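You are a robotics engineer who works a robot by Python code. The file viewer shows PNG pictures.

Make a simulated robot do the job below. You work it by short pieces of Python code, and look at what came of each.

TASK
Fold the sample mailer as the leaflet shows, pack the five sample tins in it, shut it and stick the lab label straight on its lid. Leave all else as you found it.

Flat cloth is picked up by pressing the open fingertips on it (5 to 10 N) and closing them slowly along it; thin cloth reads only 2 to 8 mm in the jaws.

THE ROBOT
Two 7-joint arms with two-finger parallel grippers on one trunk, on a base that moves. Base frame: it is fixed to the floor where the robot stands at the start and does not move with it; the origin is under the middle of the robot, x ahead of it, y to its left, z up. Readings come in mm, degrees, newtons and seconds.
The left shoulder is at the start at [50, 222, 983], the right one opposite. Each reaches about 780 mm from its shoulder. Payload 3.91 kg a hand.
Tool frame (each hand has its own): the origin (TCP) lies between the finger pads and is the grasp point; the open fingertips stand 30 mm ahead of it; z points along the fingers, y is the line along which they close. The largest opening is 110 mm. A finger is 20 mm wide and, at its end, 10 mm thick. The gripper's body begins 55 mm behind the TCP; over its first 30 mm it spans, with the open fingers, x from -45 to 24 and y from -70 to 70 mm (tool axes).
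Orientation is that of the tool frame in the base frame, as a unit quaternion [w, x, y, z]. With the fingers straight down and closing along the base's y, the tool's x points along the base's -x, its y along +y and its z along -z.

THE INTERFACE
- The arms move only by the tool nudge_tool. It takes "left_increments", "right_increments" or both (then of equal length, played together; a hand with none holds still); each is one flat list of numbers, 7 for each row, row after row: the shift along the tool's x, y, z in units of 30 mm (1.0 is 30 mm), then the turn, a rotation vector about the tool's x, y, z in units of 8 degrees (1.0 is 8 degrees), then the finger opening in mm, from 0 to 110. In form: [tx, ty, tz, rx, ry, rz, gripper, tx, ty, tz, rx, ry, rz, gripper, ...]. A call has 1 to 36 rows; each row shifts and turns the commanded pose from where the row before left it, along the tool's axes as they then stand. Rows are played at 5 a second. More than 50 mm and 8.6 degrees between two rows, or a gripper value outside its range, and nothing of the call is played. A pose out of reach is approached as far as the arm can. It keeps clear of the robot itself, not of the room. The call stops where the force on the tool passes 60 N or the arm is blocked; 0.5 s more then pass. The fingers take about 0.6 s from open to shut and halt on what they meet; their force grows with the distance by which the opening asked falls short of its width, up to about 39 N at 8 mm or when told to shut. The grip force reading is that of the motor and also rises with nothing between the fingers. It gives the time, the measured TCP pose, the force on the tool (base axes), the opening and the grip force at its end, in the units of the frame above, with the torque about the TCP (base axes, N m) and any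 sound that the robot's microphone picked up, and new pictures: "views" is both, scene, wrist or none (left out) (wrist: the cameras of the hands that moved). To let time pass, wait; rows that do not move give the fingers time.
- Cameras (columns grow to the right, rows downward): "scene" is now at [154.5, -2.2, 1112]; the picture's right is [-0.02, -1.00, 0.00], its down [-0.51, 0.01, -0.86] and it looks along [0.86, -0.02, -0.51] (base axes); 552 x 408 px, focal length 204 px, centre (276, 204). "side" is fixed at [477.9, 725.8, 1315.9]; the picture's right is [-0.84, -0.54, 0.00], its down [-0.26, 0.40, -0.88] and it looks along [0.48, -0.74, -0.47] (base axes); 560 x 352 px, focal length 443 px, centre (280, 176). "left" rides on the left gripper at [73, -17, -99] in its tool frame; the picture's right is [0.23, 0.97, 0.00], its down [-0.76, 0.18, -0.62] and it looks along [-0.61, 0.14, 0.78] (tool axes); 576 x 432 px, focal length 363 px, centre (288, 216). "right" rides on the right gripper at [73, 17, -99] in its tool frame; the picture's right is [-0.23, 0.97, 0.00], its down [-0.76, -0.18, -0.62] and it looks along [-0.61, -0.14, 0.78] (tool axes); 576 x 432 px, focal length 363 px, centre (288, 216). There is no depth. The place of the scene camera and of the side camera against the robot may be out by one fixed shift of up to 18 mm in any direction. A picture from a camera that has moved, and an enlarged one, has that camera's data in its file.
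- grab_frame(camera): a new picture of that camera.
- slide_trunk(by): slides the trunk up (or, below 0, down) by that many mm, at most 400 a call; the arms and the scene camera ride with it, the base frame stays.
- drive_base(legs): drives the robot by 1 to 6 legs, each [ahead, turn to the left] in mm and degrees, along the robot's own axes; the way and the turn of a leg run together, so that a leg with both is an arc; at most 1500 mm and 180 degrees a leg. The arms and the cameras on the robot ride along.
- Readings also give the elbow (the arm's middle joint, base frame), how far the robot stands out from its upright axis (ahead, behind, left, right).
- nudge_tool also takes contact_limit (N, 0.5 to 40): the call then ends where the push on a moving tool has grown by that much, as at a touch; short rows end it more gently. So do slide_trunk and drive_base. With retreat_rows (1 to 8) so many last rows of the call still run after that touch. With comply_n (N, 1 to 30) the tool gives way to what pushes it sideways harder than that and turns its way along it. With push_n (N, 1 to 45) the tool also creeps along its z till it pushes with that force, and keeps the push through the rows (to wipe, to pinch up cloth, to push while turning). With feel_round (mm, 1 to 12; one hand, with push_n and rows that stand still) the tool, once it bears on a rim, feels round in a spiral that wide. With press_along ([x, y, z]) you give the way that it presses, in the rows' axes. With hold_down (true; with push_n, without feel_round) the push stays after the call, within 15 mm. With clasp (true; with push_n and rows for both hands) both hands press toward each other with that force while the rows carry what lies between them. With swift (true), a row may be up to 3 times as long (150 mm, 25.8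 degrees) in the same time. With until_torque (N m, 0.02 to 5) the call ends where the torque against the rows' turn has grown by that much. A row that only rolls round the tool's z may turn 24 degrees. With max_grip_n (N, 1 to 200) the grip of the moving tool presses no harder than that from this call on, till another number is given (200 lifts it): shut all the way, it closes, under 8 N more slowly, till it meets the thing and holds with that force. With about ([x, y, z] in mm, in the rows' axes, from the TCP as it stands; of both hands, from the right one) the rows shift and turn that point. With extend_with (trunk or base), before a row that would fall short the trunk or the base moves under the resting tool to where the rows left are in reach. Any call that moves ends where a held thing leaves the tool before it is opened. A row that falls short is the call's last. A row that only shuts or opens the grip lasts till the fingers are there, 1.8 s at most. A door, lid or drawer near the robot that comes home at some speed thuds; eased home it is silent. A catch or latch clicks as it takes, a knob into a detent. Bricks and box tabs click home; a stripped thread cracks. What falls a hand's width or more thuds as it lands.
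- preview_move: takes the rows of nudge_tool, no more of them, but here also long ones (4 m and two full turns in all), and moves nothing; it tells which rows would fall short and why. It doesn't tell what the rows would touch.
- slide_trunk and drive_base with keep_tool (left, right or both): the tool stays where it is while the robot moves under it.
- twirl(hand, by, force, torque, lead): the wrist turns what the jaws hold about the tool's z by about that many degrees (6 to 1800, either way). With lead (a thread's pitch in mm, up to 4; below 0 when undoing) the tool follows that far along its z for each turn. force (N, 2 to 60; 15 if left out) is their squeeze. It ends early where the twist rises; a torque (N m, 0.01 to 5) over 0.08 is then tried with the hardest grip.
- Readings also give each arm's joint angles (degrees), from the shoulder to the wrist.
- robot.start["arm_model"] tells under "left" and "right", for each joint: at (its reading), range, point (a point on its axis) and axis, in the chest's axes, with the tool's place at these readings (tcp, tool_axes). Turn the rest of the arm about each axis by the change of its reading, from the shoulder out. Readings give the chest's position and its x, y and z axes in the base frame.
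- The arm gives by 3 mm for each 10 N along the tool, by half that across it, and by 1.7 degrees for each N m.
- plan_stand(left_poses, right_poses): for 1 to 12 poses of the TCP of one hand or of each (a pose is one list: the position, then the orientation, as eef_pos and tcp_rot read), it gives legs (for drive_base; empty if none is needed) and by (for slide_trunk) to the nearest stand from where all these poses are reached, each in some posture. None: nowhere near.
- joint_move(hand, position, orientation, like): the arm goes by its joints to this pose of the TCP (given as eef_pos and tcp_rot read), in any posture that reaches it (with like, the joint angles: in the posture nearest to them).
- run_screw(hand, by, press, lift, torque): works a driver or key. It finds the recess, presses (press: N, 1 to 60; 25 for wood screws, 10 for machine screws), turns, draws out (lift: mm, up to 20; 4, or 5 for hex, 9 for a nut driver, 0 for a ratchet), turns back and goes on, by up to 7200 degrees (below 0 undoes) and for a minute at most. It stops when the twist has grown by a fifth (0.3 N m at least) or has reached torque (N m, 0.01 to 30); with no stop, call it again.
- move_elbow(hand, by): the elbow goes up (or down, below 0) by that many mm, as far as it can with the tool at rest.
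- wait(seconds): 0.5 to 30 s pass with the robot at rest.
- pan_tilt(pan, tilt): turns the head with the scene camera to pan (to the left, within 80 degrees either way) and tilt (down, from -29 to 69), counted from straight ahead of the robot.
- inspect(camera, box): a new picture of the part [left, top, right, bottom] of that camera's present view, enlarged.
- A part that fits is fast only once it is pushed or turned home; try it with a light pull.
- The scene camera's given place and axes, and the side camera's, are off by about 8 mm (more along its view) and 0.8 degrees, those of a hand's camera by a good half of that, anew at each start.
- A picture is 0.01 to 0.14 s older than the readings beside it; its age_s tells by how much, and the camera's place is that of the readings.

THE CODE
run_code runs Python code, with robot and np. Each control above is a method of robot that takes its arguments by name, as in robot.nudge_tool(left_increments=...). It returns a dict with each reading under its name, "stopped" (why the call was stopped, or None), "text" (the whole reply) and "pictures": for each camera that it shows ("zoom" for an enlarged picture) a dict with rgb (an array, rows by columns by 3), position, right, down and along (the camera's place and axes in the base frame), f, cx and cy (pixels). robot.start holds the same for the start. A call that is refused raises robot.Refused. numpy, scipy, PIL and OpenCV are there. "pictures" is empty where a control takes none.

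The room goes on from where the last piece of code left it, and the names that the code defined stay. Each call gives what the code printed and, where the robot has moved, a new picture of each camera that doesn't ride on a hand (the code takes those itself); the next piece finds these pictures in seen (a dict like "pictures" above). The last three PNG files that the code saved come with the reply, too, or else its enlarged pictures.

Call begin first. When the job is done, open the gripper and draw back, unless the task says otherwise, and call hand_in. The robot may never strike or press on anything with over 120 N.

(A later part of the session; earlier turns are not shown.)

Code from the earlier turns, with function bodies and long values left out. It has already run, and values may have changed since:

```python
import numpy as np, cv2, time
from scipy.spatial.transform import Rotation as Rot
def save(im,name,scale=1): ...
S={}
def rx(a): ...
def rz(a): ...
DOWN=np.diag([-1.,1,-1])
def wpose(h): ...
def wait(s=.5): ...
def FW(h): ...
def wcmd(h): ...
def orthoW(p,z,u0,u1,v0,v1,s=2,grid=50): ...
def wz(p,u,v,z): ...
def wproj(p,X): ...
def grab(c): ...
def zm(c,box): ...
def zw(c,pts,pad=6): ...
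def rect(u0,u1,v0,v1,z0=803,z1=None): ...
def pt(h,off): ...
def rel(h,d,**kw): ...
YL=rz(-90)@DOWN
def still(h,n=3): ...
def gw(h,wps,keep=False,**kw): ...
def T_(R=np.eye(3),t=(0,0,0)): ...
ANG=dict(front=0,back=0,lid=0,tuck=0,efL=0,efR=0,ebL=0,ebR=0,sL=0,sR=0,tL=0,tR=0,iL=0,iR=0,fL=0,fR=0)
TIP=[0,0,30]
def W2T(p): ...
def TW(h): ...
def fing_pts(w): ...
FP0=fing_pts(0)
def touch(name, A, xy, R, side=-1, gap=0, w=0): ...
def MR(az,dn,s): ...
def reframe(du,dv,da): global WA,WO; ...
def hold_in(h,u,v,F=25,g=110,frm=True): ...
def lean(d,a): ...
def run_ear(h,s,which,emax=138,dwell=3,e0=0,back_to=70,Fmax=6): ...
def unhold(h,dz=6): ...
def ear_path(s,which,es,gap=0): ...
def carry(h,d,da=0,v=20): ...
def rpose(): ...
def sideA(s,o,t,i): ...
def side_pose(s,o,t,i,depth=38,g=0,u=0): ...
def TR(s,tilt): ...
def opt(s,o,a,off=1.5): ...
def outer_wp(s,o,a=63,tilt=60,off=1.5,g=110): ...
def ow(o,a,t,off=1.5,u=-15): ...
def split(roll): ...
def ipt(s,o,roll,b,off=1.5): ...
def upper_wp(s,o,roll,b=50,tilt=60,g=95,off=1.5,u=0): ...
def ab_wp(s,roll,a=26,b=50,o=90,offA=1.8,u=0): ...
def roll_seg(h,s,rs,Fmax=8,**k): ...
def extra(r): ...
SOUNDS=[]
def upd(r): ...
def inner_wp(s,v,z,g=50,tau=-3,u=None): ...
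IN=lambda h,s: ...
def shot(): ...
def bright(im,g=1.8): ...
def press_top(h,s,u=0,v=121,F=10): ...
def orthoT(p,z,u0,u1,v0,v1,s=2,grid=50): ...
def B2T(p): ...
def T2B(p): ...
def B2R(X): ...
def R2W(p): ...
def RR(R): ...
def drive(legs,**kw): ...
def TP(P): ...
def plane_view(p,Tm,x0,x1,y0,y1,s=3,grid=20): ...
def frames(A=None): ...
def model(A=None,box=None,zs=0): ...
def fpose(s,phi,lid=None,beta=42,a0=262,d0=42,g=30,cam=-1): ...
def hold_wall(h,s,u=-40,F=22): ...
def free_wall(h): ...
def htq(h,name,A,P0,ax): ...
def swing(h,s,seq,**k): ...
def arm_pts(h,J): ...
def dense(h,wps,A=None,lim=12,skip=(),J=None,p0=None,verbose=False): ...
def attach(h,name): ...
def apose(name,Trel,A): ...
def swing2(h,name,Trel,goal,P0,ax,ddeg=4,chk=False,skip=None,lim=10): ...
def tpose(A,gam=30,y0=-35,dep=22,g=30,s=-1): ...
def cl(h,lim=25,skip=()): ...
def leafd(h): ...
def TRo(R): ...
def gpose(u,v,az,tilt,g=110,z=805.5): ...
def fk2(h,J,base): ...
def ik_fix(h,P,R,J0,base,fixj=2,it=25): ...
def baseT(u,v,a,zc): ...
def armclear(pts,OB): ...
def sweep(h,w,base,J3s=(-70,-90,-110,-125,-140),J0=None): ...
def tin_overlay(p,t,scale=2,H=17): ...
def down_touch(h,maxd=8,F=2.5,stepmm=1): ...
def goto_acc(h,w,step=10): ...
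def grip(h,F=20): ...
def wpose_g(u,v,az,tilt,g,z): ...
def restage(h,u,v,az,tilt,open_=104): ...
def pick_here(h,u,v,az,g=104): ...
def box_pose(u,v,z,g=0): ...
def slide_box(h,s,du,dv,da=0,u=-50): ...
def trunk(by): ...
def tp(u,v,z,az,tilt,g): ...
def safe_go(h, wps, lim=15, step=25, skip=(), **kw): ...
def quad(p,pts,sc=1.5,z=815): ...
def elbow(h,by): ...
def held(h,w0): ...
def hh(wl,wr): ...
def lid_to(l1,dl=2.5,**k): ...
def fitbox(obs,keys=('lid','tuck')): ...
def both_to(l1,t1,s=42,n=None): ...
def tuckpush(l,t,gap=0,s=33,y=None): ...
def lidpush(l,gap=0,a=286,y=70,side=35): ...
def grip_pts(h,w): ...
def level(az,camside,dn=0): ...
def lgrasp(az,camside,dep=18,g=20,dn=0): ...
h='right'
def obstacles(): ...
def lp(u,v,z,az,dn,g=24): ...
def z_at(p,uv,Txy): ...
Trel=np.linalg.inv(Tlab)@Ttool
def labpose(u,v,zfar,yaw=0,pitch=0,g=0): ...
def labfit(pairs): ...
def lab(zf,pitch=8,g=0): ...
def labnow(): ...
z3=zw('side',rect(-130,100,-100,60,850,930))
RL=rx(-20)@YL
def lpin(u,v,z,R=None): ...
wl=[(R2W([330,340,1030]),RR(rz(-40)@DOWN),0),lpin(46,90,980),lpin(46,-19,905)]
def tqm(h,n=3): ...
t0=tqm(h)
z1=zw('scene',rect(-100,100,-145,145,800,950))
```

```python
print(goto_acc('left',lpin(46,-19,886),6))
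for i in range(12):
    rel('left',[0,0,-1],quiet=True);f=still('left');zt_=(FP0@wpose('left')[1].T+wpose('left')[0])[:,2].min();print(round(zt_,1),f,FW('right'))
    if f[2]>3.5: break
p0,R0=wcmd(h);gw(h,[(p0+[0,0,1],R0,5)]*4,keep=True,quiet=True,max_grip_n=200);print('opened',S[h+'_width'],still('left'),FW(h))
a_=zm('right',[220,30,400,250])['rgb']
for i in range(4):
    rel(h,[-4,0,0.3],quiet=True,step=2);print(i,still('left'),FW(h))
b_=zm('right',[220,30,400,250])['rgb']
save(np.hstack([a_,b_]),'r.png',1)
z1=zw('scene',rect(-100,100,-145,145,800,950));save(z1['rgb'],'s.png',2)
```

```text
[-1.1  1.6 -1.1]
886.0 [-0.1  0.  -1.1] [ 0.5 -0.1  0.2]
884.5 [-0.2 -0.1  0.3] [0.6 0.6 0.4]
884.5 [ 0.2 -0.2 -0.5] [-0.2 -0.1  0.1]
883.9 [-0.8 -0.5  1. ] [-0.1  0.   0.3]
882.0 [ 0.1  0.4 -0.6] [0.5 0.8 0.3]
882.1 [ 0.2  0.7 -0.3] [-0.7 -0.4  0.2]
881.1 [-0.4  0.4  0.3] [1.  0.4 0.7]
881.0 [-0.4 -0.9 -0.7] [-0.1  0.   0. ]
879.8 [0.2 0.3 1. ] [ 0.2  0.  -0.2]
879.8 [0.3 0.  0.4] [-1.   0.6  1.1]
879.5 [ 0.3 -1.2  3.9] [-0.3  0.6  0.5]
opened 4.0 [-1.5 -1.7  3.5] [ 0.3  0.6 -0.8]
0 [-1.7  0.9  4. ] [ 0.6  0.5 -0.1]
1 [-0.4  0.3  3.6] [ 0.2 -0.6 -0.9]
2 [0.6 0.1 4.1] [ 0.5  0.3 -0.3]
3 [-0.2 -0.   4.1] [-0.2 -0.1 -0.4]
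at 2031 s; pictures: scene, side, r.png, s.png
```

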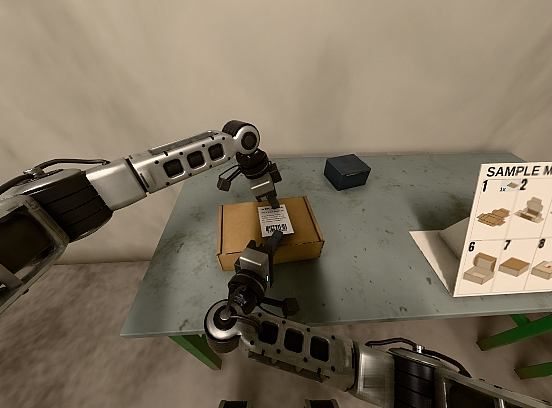

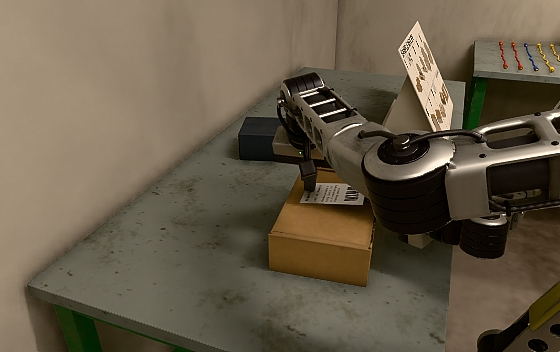

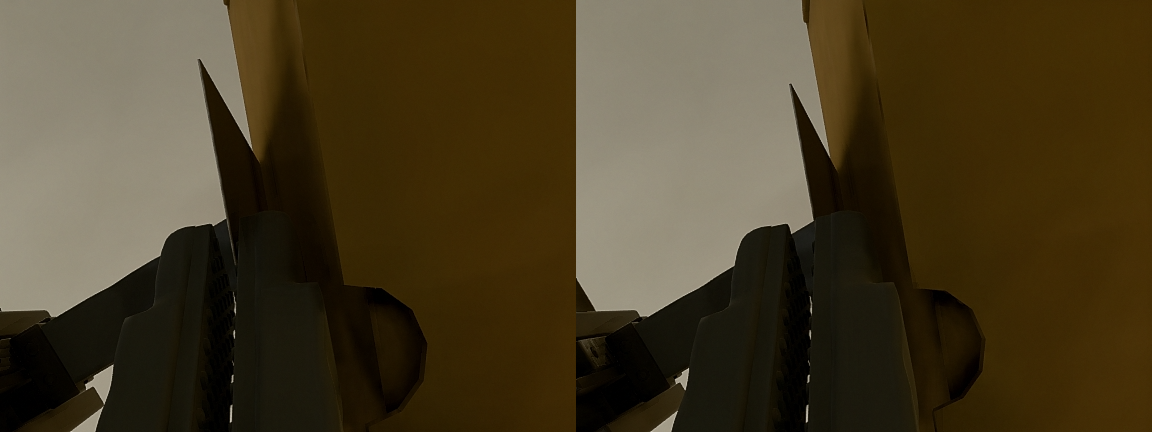

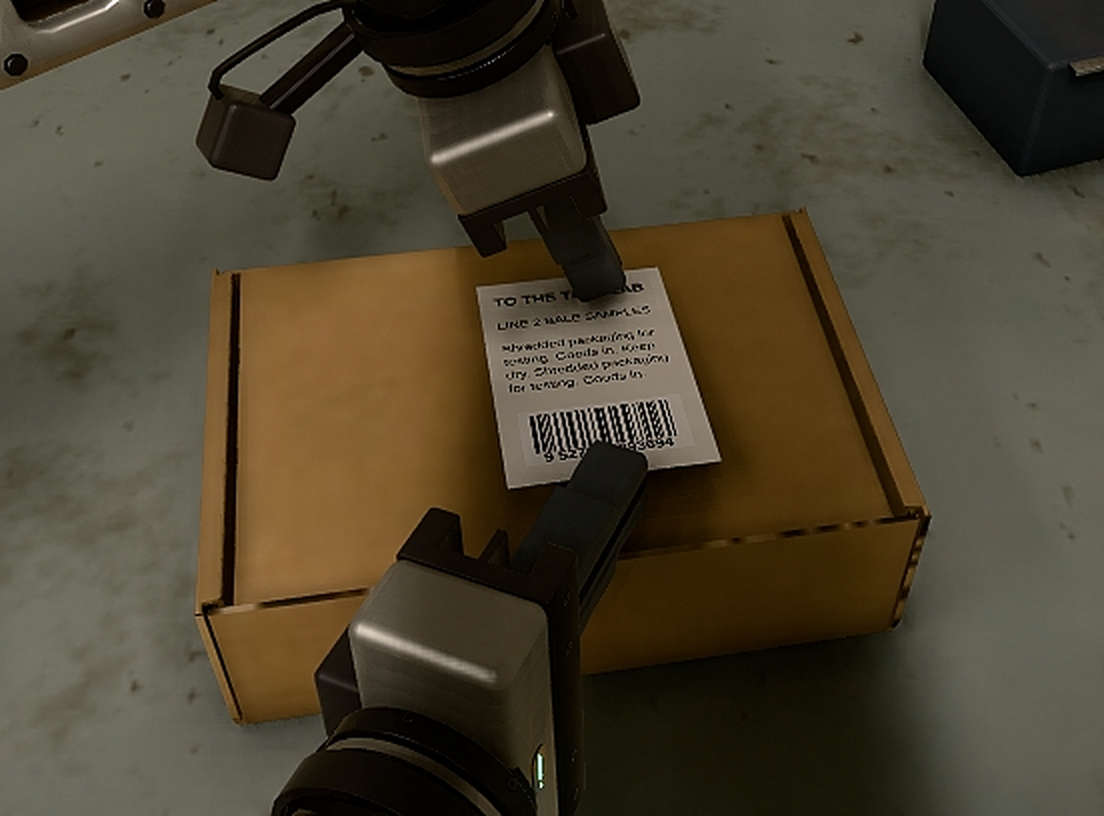

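```python
for i in range(4):
    rel(h,[-4,0,0.3],quiet=True,step=2);print(i,still('left'),FW(h))
rel(h,[-20,0,10],quiet=True,step=6)
save(zm('right',[220,30,400,250])['rgb'],'r.png',1.5)
z1=zw('scene',rect(-100,100,-145,145,800,950));save(z1['rgb'],'s.png',2)
save(orthoW(z1,876,-100,100,-145,145,3.5,20),'o.png')
```

```text
0 [-0.4  0.3  4.6] [ 0.1 -0.  -0.1]
1 [-0.4 -0.2  1.5] [-0.5  0.3  0.8]
2 [-0.   0.6  1.9] [-1.  -0.8  0.3]
3 [-0.7  1.2  1. ] [ 0.1 -0.1 -0.2]
at 2039 s; pictures: scene, side, r.png, s.png, o.png
```

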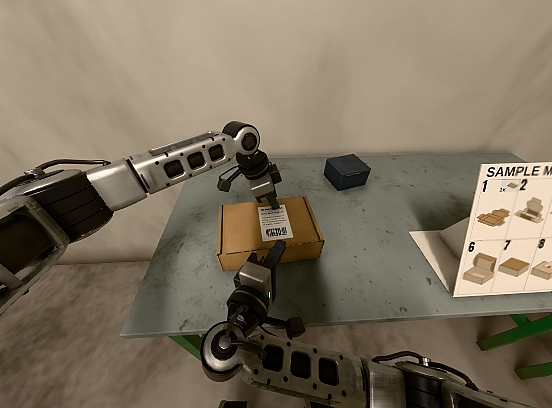

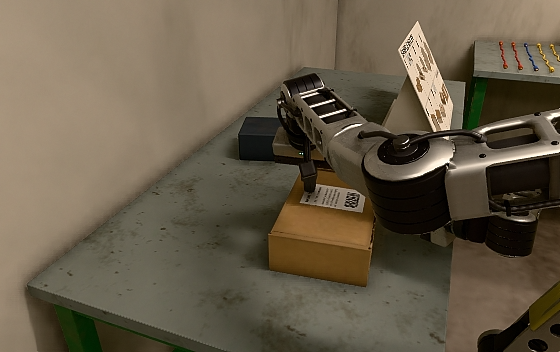

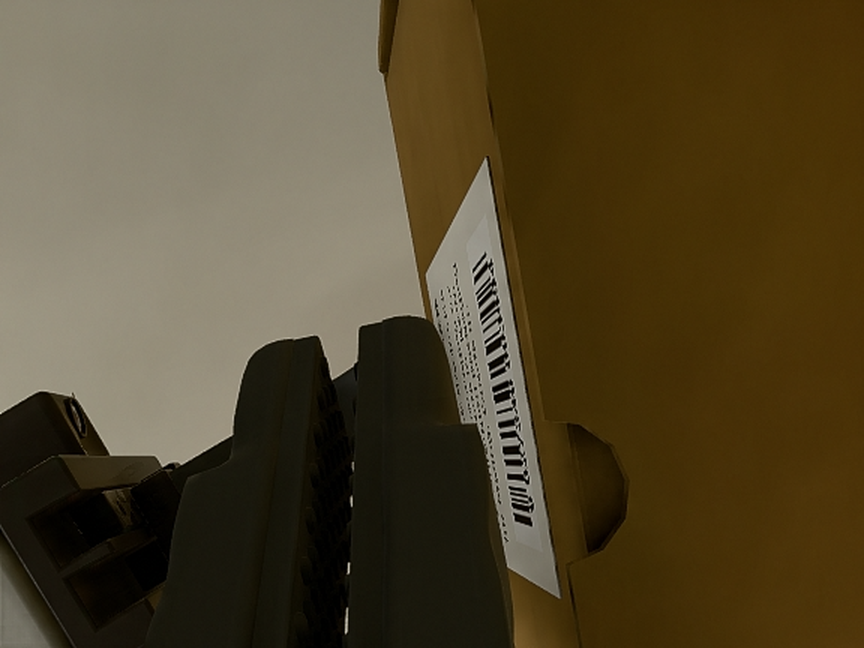

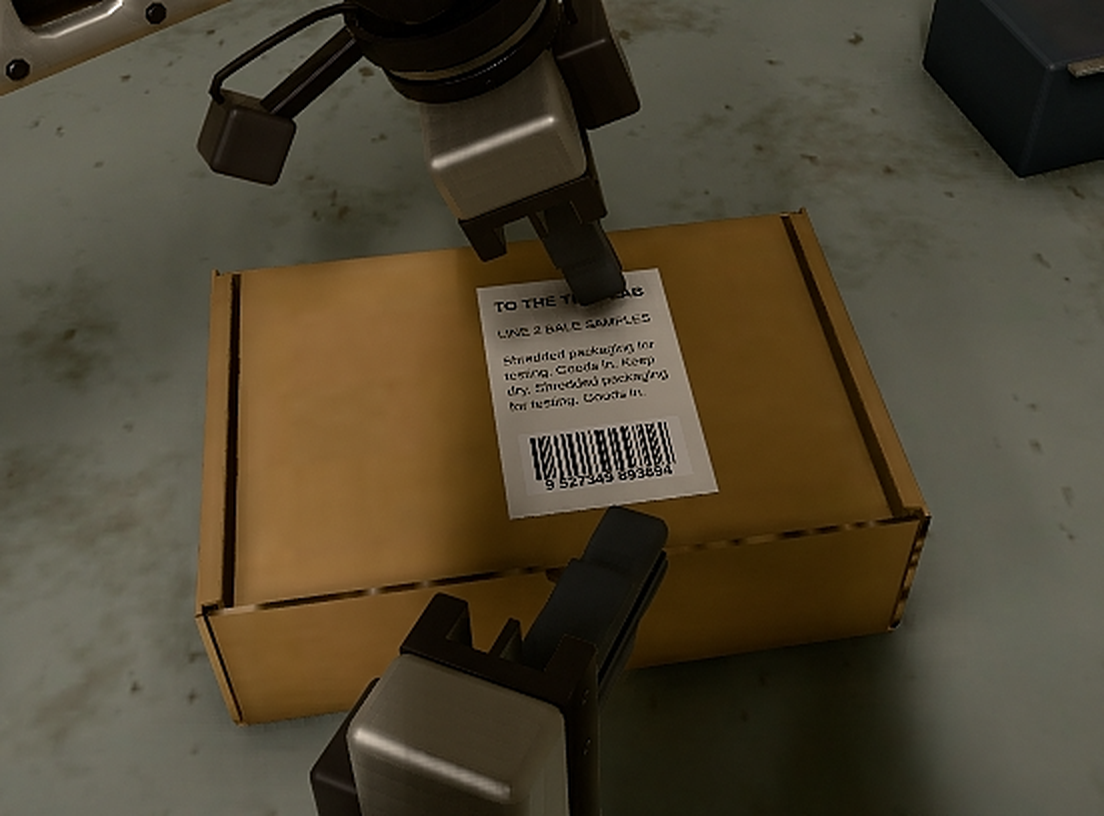

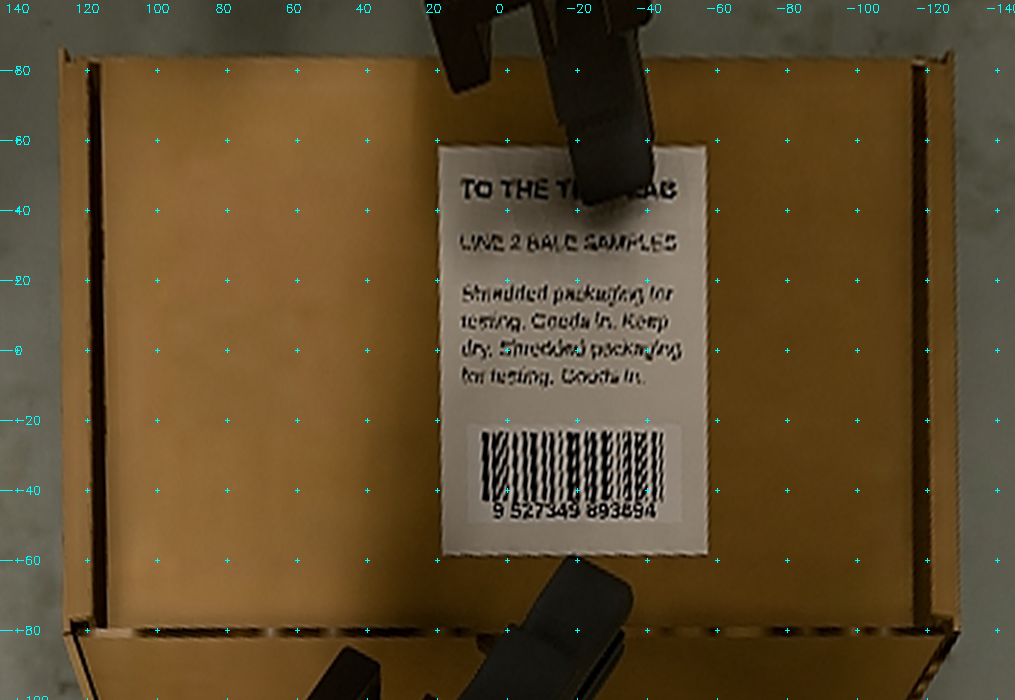

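```python
wr=[(wcmd(h)[0]+[-10,-60,45],wcmd(h)[1],20),lp(20,-215,985,-15,30,20)]
dense(h,wr,lim=15);safe_go(h,wr)
def press_at(u,v,F=10,R=YL):
    zl=879-(81-u)*np.tan(np.radians(2.3))
    gw('left',[lpin(u,v,zl+12,R)],quiet=True,step=15);gw('left',[lpin(u,v,zl+2.5,R)],quiet=True,step=4)
    for i in range(12):
        rel('left',[0,0,-1],quiet=True);f=still('left')
        if f[2]>F: break
    wait(1);zt_=(FP0@wpose('left')[1].T+wpose('left')[0])[:,2].min();print((u,v),round(zt_,1),FW('left'))
    rel('left',[0,0,15],quiet=True,step=5)
rel('left',[0,0,12],quiet=True,step=4)
press_at(0,-19)
z1=zw('scene',rect(-100,100,-145,145,800,950));save(z1['rgb'],'s.png',2)
```

```text
dense right {} J [ 16.  10. -18. 125. -16. -85. -61.]
[-105.  -66.  950.] [  12.    7.  -70.  114.  -72. -100.  -25.] leaf 214 [] [-0.2 -0.7 -0.3]
[  19. -215.  983.] [ 22.  25. -29. 125.  -9. -88. -45.] leaf 145 [] [-0.6 -0.1  0. ]
(0, -19) 875.0 [ 1.  -0.1 11.7]
at 2060 s; pictures: scene, side, s.png
```

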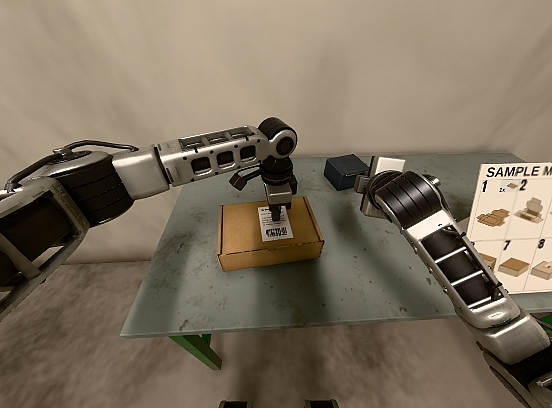

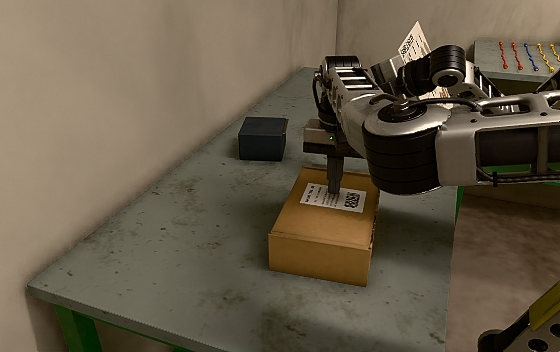

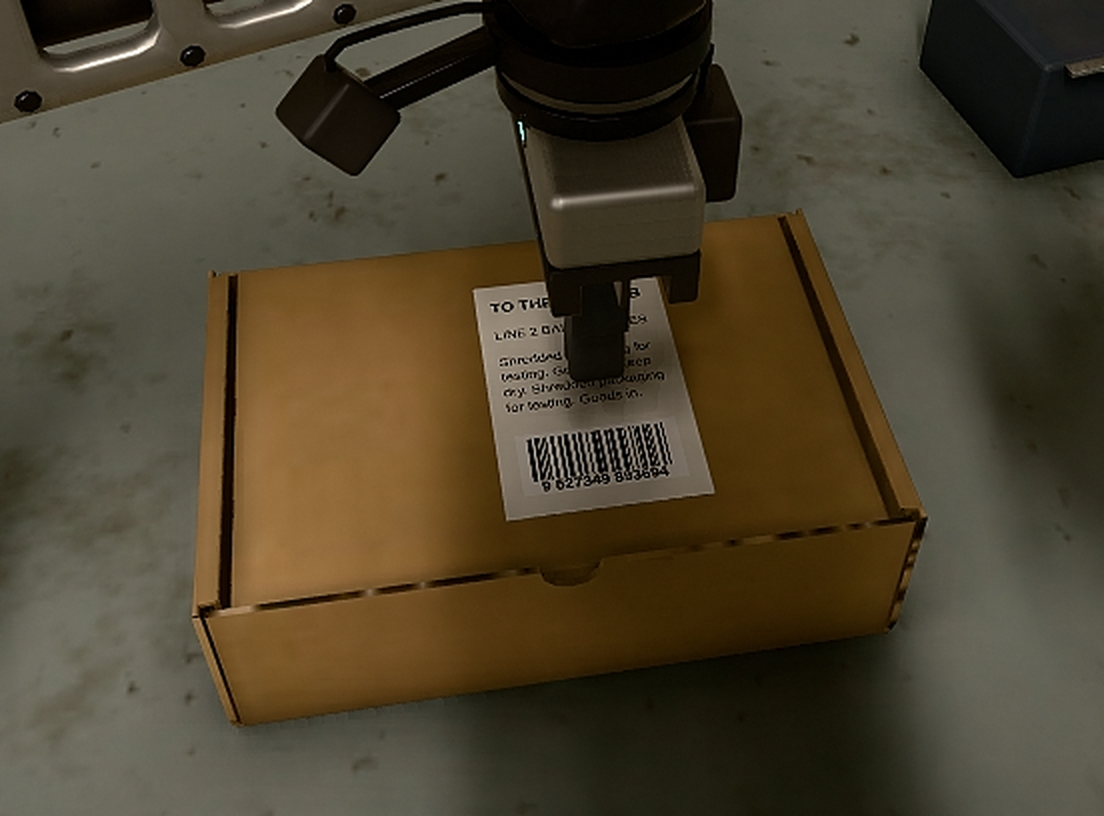

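```python
for u_,vs in ((46,(-19,6,-44)),(23,(-44,-19,6)),(0,(6,-44)),(-23,(-44,-19,6)),(-46,(6,-19,-44))):
    for v_ in vs: press_at(u_,v_,F=9)
print(SOUNDS[-3:])
gw('left',[lpin(-20,40,960,YL)],quiet=True)
z1=zw('scene',rect(-100,100,-145,145,800,950));save(z1['rgb'],'s.png',2)
p=grab('left');save(p['rgb'],'l.png',2)
```

```text
(46, -19) 877.1 [-0.1 -0.3  9.4]
(46, 6) 878.0 [ 0.9 -0.2 10.3]
(46, -44) 876.9 [-1.5  0.5 10.1]
(23, -44) 876.9 [-2.1  2.  11.2]
(23, -19) 876.4 [-0.3 -0.  10.3]
(23, 6) 876.1 [-1.   0.1 10.2]
(0, 6) 875.8 [-0.9  2.6  9.7]
(0, -44) 875.0 [-0.9  2.4 10.6]
(-23, -44) 874.6 [-2.4  1.8 12.7]
(-23, -19) 876.2 [-2.7  3.1 10.1]
(-23, 6) 875.6 [-0.3  2.4 12.2]
(-46, 6) 874.3 [-0.7  2.  10.5]
(-46, -19) 875.3 [-0.7  0.4 10.1]
(-46, -44) 876.3 [-0.8  1.6  9.9]
[(1109.0, 'heard: click, click'), (1204.2, 'heard: click, click')]
at 2231 s; pictures: scene, side, s.png, l.png
```

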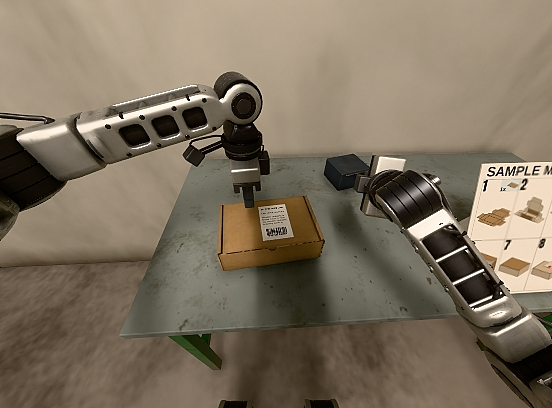

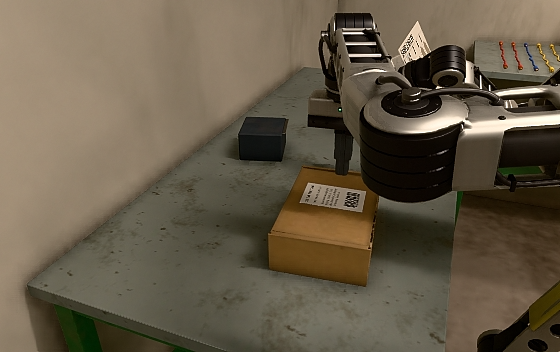

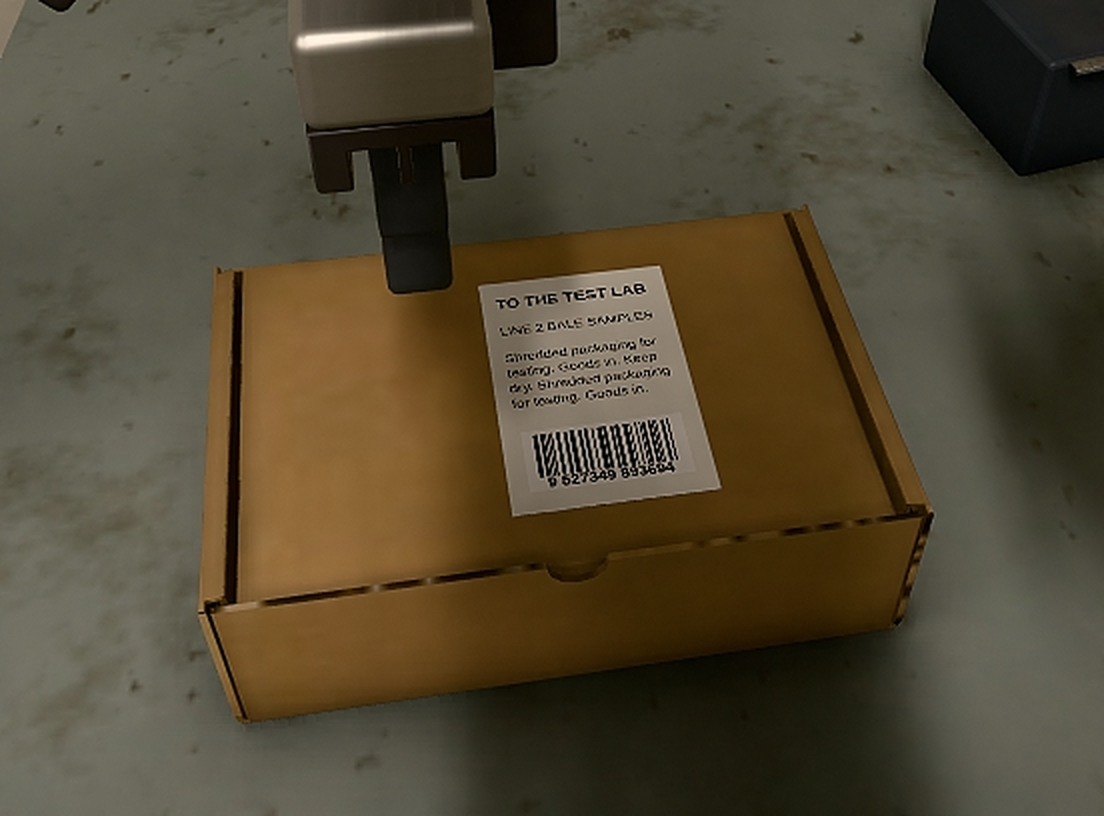

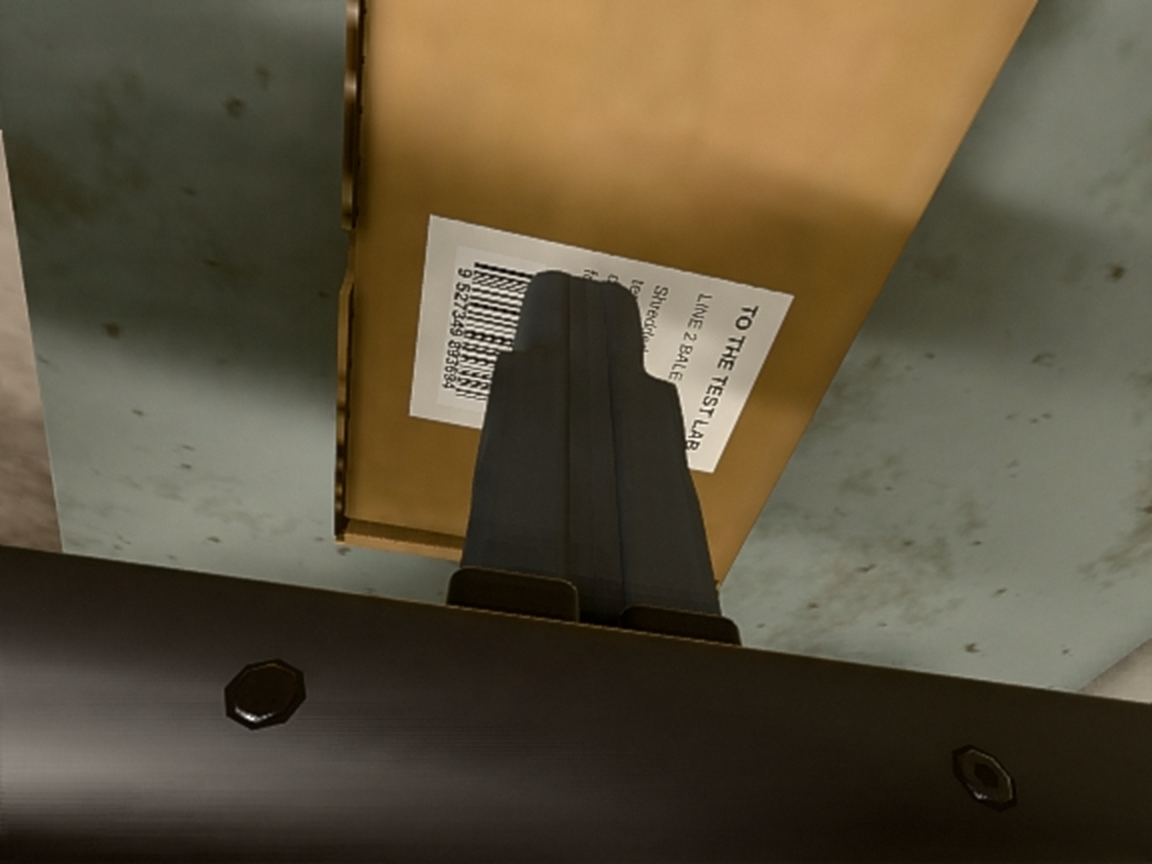

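```python
def labmeas():
    zz=zw('scene',rect(-100,100,-145,145,800,950));o=orthoW(zz,876,-100,100,-145,145,4,0).astype(float)
    m=(o[...,2]>0.62*o[...,0])&(o[...,0]>95)&(o[...,0]>o[...,1]*1.05);m=cv2.morphologyEx(m.astype(np.uint8),cv2.MORPH_CLOSE,np.ones((25,25)))
    n,lb,st,_=cv2.connectedComponentsWithStats(m);k=lb[400,656];P=np.argwhere(lb==k)[:,::-1].astype(np.float32);(cx,cy),(a_,b_),an=cv2.minAreaRect(P)
    prof=o[300:500].mean((0,2));gl=np.argmin(prof[80:150])+80;gr=np.argmin(prof[1010:1080])+1010
    print('label u %.1f v %.1f size %.1f x %.1f ang %.2f | gaps v %.1f %.1f  rel %.1f'%(100-cy/4,145-cx/4,a_/4,b_/4,an,145-gl/4,145-gr/4,(gl+gr)/8-cx/4));return o.astype(np.uint8)
gw('left',[lpin(-20,150,960,YL)],quiet=True);o1=labmeas()
gw('left',[lpin(0,-19,900,YL)],quiet=True);gw('left',[lpin(0,-19,880,YL)],quiet=True,step=5)
for i in range(10):
    rel('left',[0,0,-1],quiet=True);f=still('left')
    if f[2]>2.2: break
print(f)
for i in range(4):
    rel('left',[0,2,0],quiet=True);print(still('left'),pt('left',TIP))
rel('left',[0,0,20],quiet=True,step=5);gw('left',[lpin(-20,150,960,YL)],quiet=True);o2=labmeas()
save(np.vstack([o1[::2,::2],o2[::2,::2]]),'o.png',1.4)
```

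```text
label u 0.4 v -19.6 size 117.0 x 76.7 ang 89.70 | gaps v 115.2 -117.2  rel -18.6
[-0.8  0.8  4.9]
[ 1.1 -1.9  5.9] [  1.1 -19.  875.9]
[ 0.5 -2.5  5.3] [  0.2 -15.7 876. ]
[ 1.3 -2.   3.9] [ -0.  -13.8 876. ]
[-0.2 -3.4  6.5] [ -0.3 -12.4 875.8]
label u -0.2 v -15.8 size 117.4 x 76.6 ang 89.61 | gaps v 119.0 -113.5  rel -18.6
at 2250 s; pictures: scene, side, o.png
```

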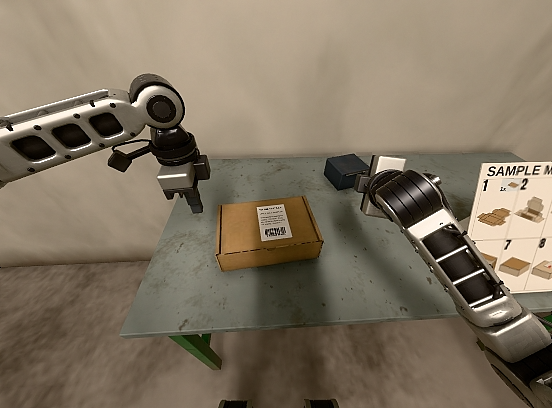

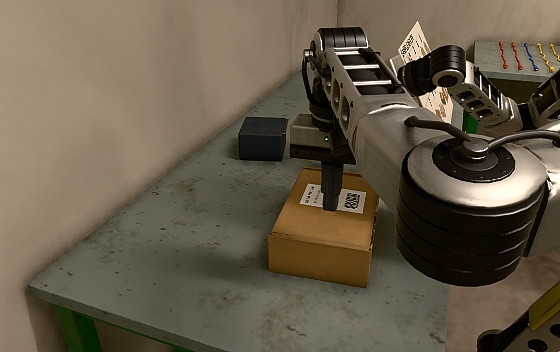

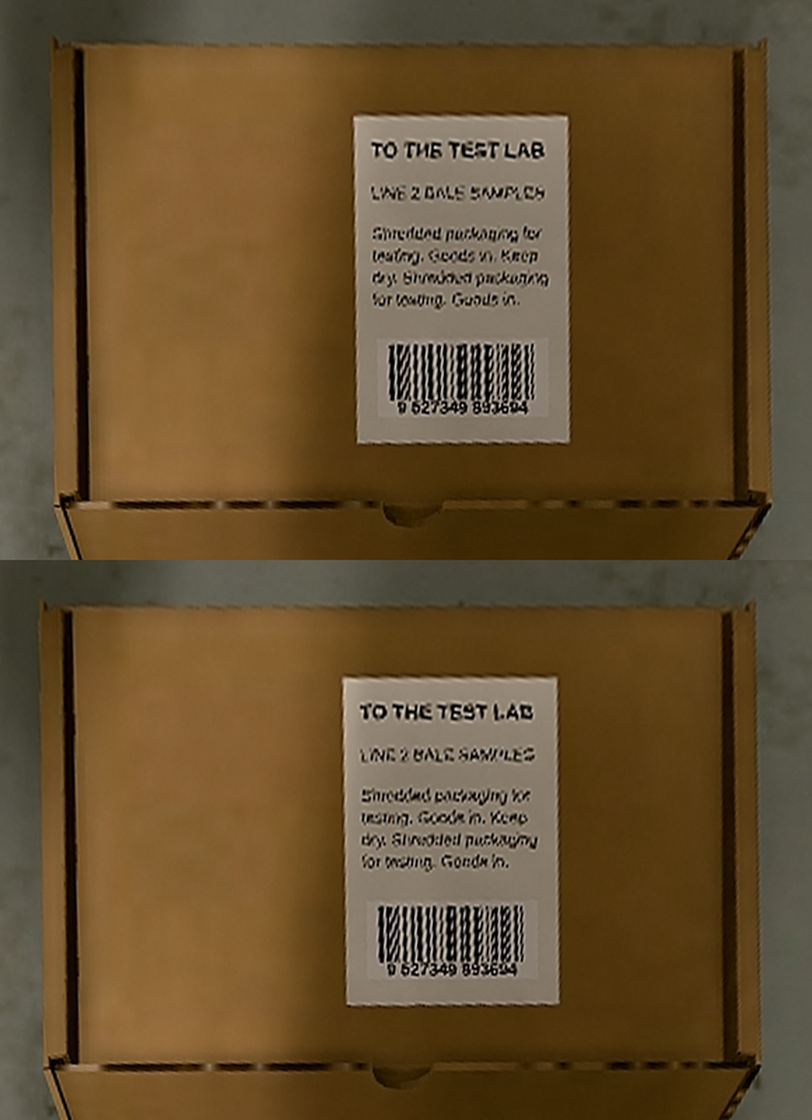

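```python
reframe(0,3,0)
gw('left',[(R2W([300,330,1030]),RR(rz(-45)@DOWN),110)],quiet=True)
p0,R0=wcmd('right');wr=[(p0+[-30,10,30],R0,110)];dense('right',wr,lim=25);gw('right',wr,quiet=True)
drive([[-220,0]])
box=rect(-100,100,-145,145,800,900)
a_=zw('side',box);wait(30);wait(30);b_=zw('side',box)
save(np.vstack([a_['rgb'],b_['rgb']]),'sd.png',1.6)
print('diff',np.abs(cv2.GaussianBlur(a_['rgb'],(0,0),1.5).astype(float)-cv2.GaussianBlur(b_['rgb'],(0,0),1.5)).max())
ps=grab('side');im=cv2.resize(ps['rgb'],None,fx=2,fy=2,interpolation=cv2.INTER_CUBIC)
for k in ('leaf','disp'):
    for q in wproj(ps,obstacles()[k])*2: cv2.drawMarker(im,tuple(np.round(q).astype(int)),(0,255,255),cv2.MARKER_CROSS,9,1)
save(im,'all.png')
z1=zw('scene',rect(-100,100,-145,145,800,900));save(z1['rgb'],'s.png',2)
print(S['left_width'],S['right_width'],SOUNDS)
```

```text
dense right {} J [ 23.  23. -28. 133. -10. -98. -48.]
drive None t 2254.7 (array([-716.8,   12.1,    0. ]), -1.54)
diff 4.0
110.1 109.7 [(1109.0, 'heard: click, click'), (1204.2, 'heard: click, click')]
at 2315 s; pictures: scene, side, sd.png, all.png, s.png
```

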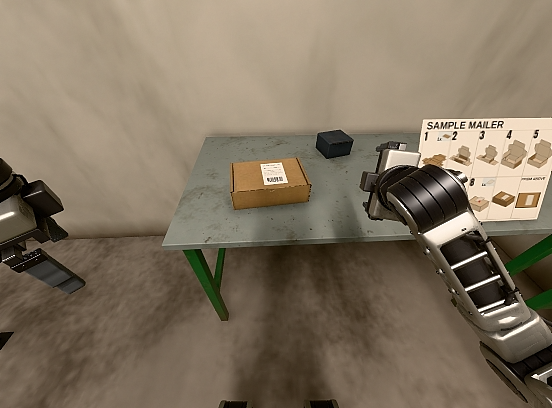

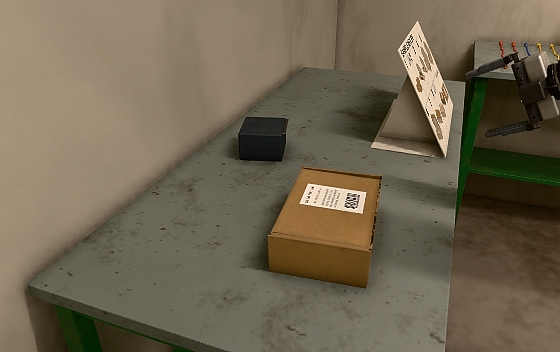

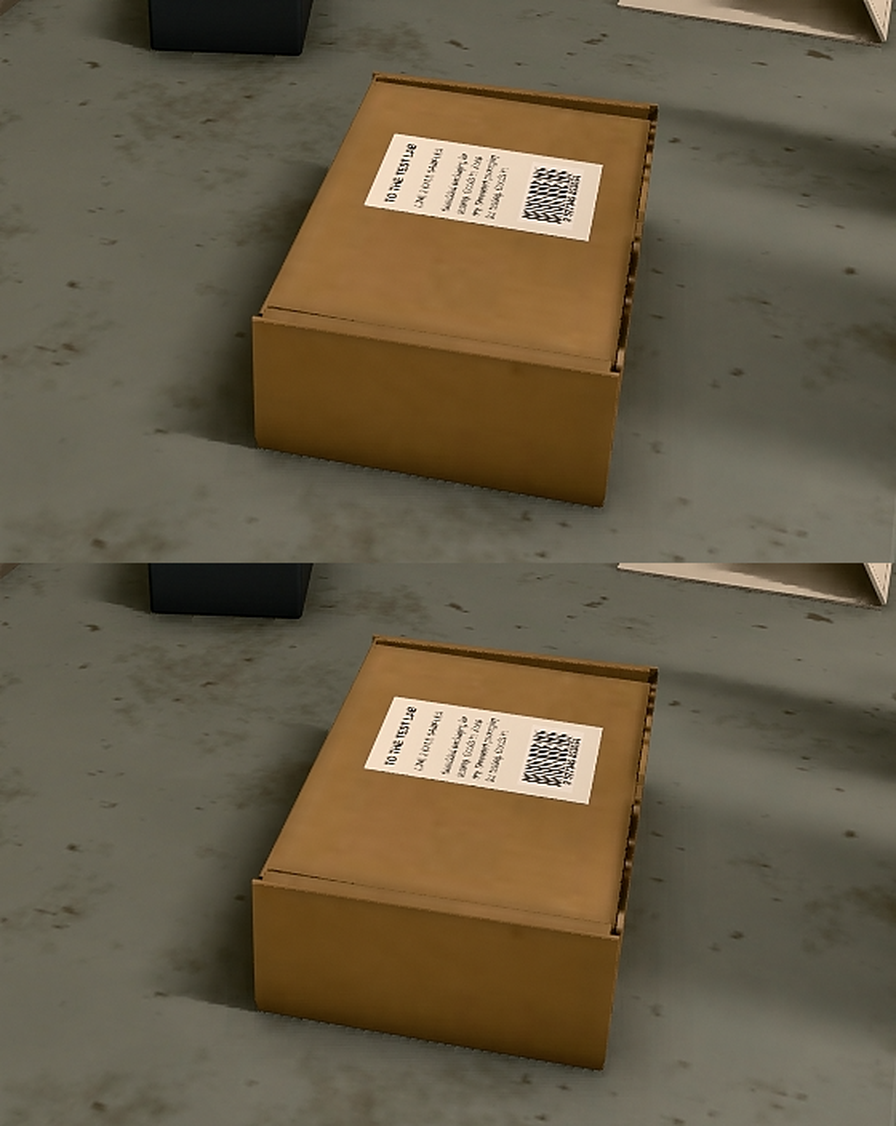

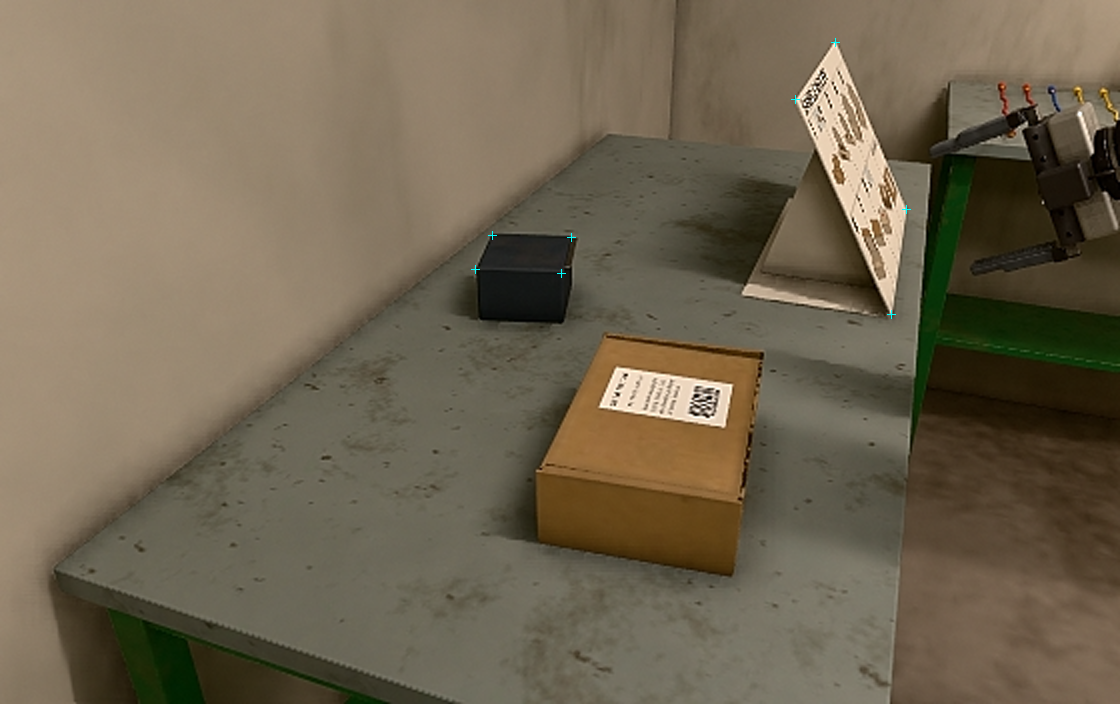

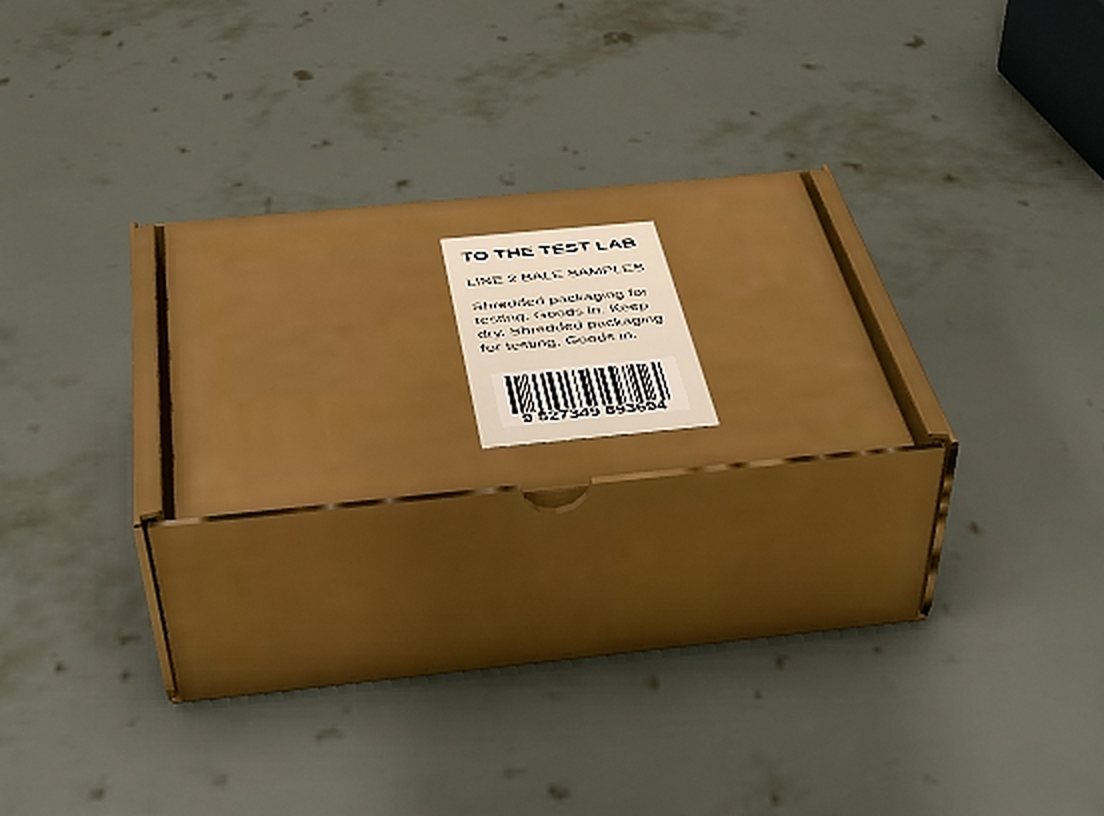

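```python
from PIL import Image
r1 = robot.grab_frame(camera="side")
r2 = robot.grab_frame(camera="scene")
for nm, r in (("side", r1), ("scene", r2)):
    p = list(r["pictures"].values())[0]
    im = Image.fromarray(np.asarray(p["rgb"]).astype(np.uint8))
    im = im.resize((im.width*2, im.height*2), Image.LANCZOS)
    im.save(f"final_{nm}.png")
print(r2["text"][:1500])
```

```text
taken
at 2315 s; pictures: final_side.png, final_scene.png
```

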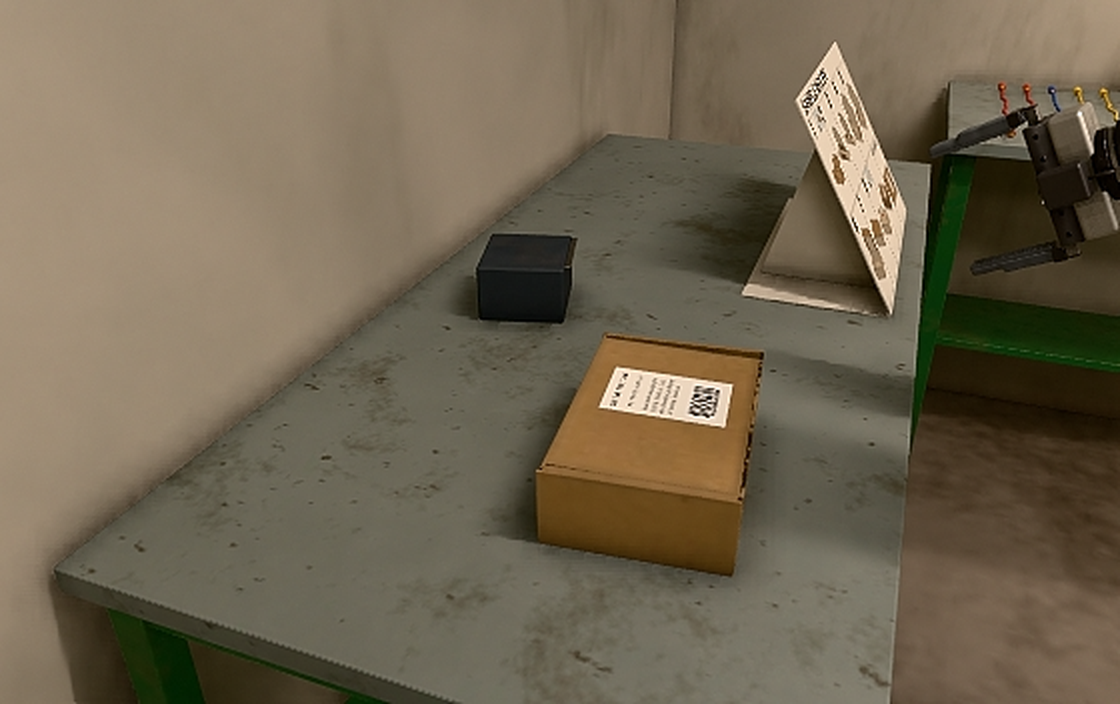

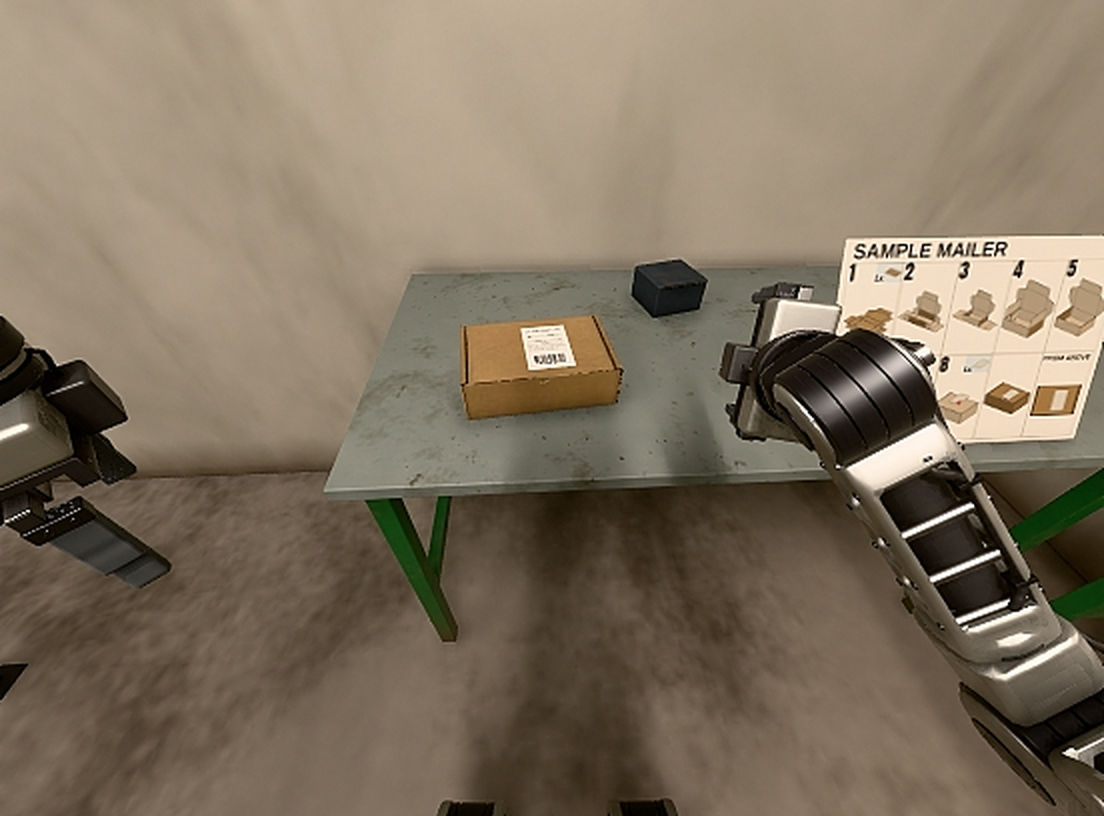

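Request:
hand_in()

```text
Handed in.
```

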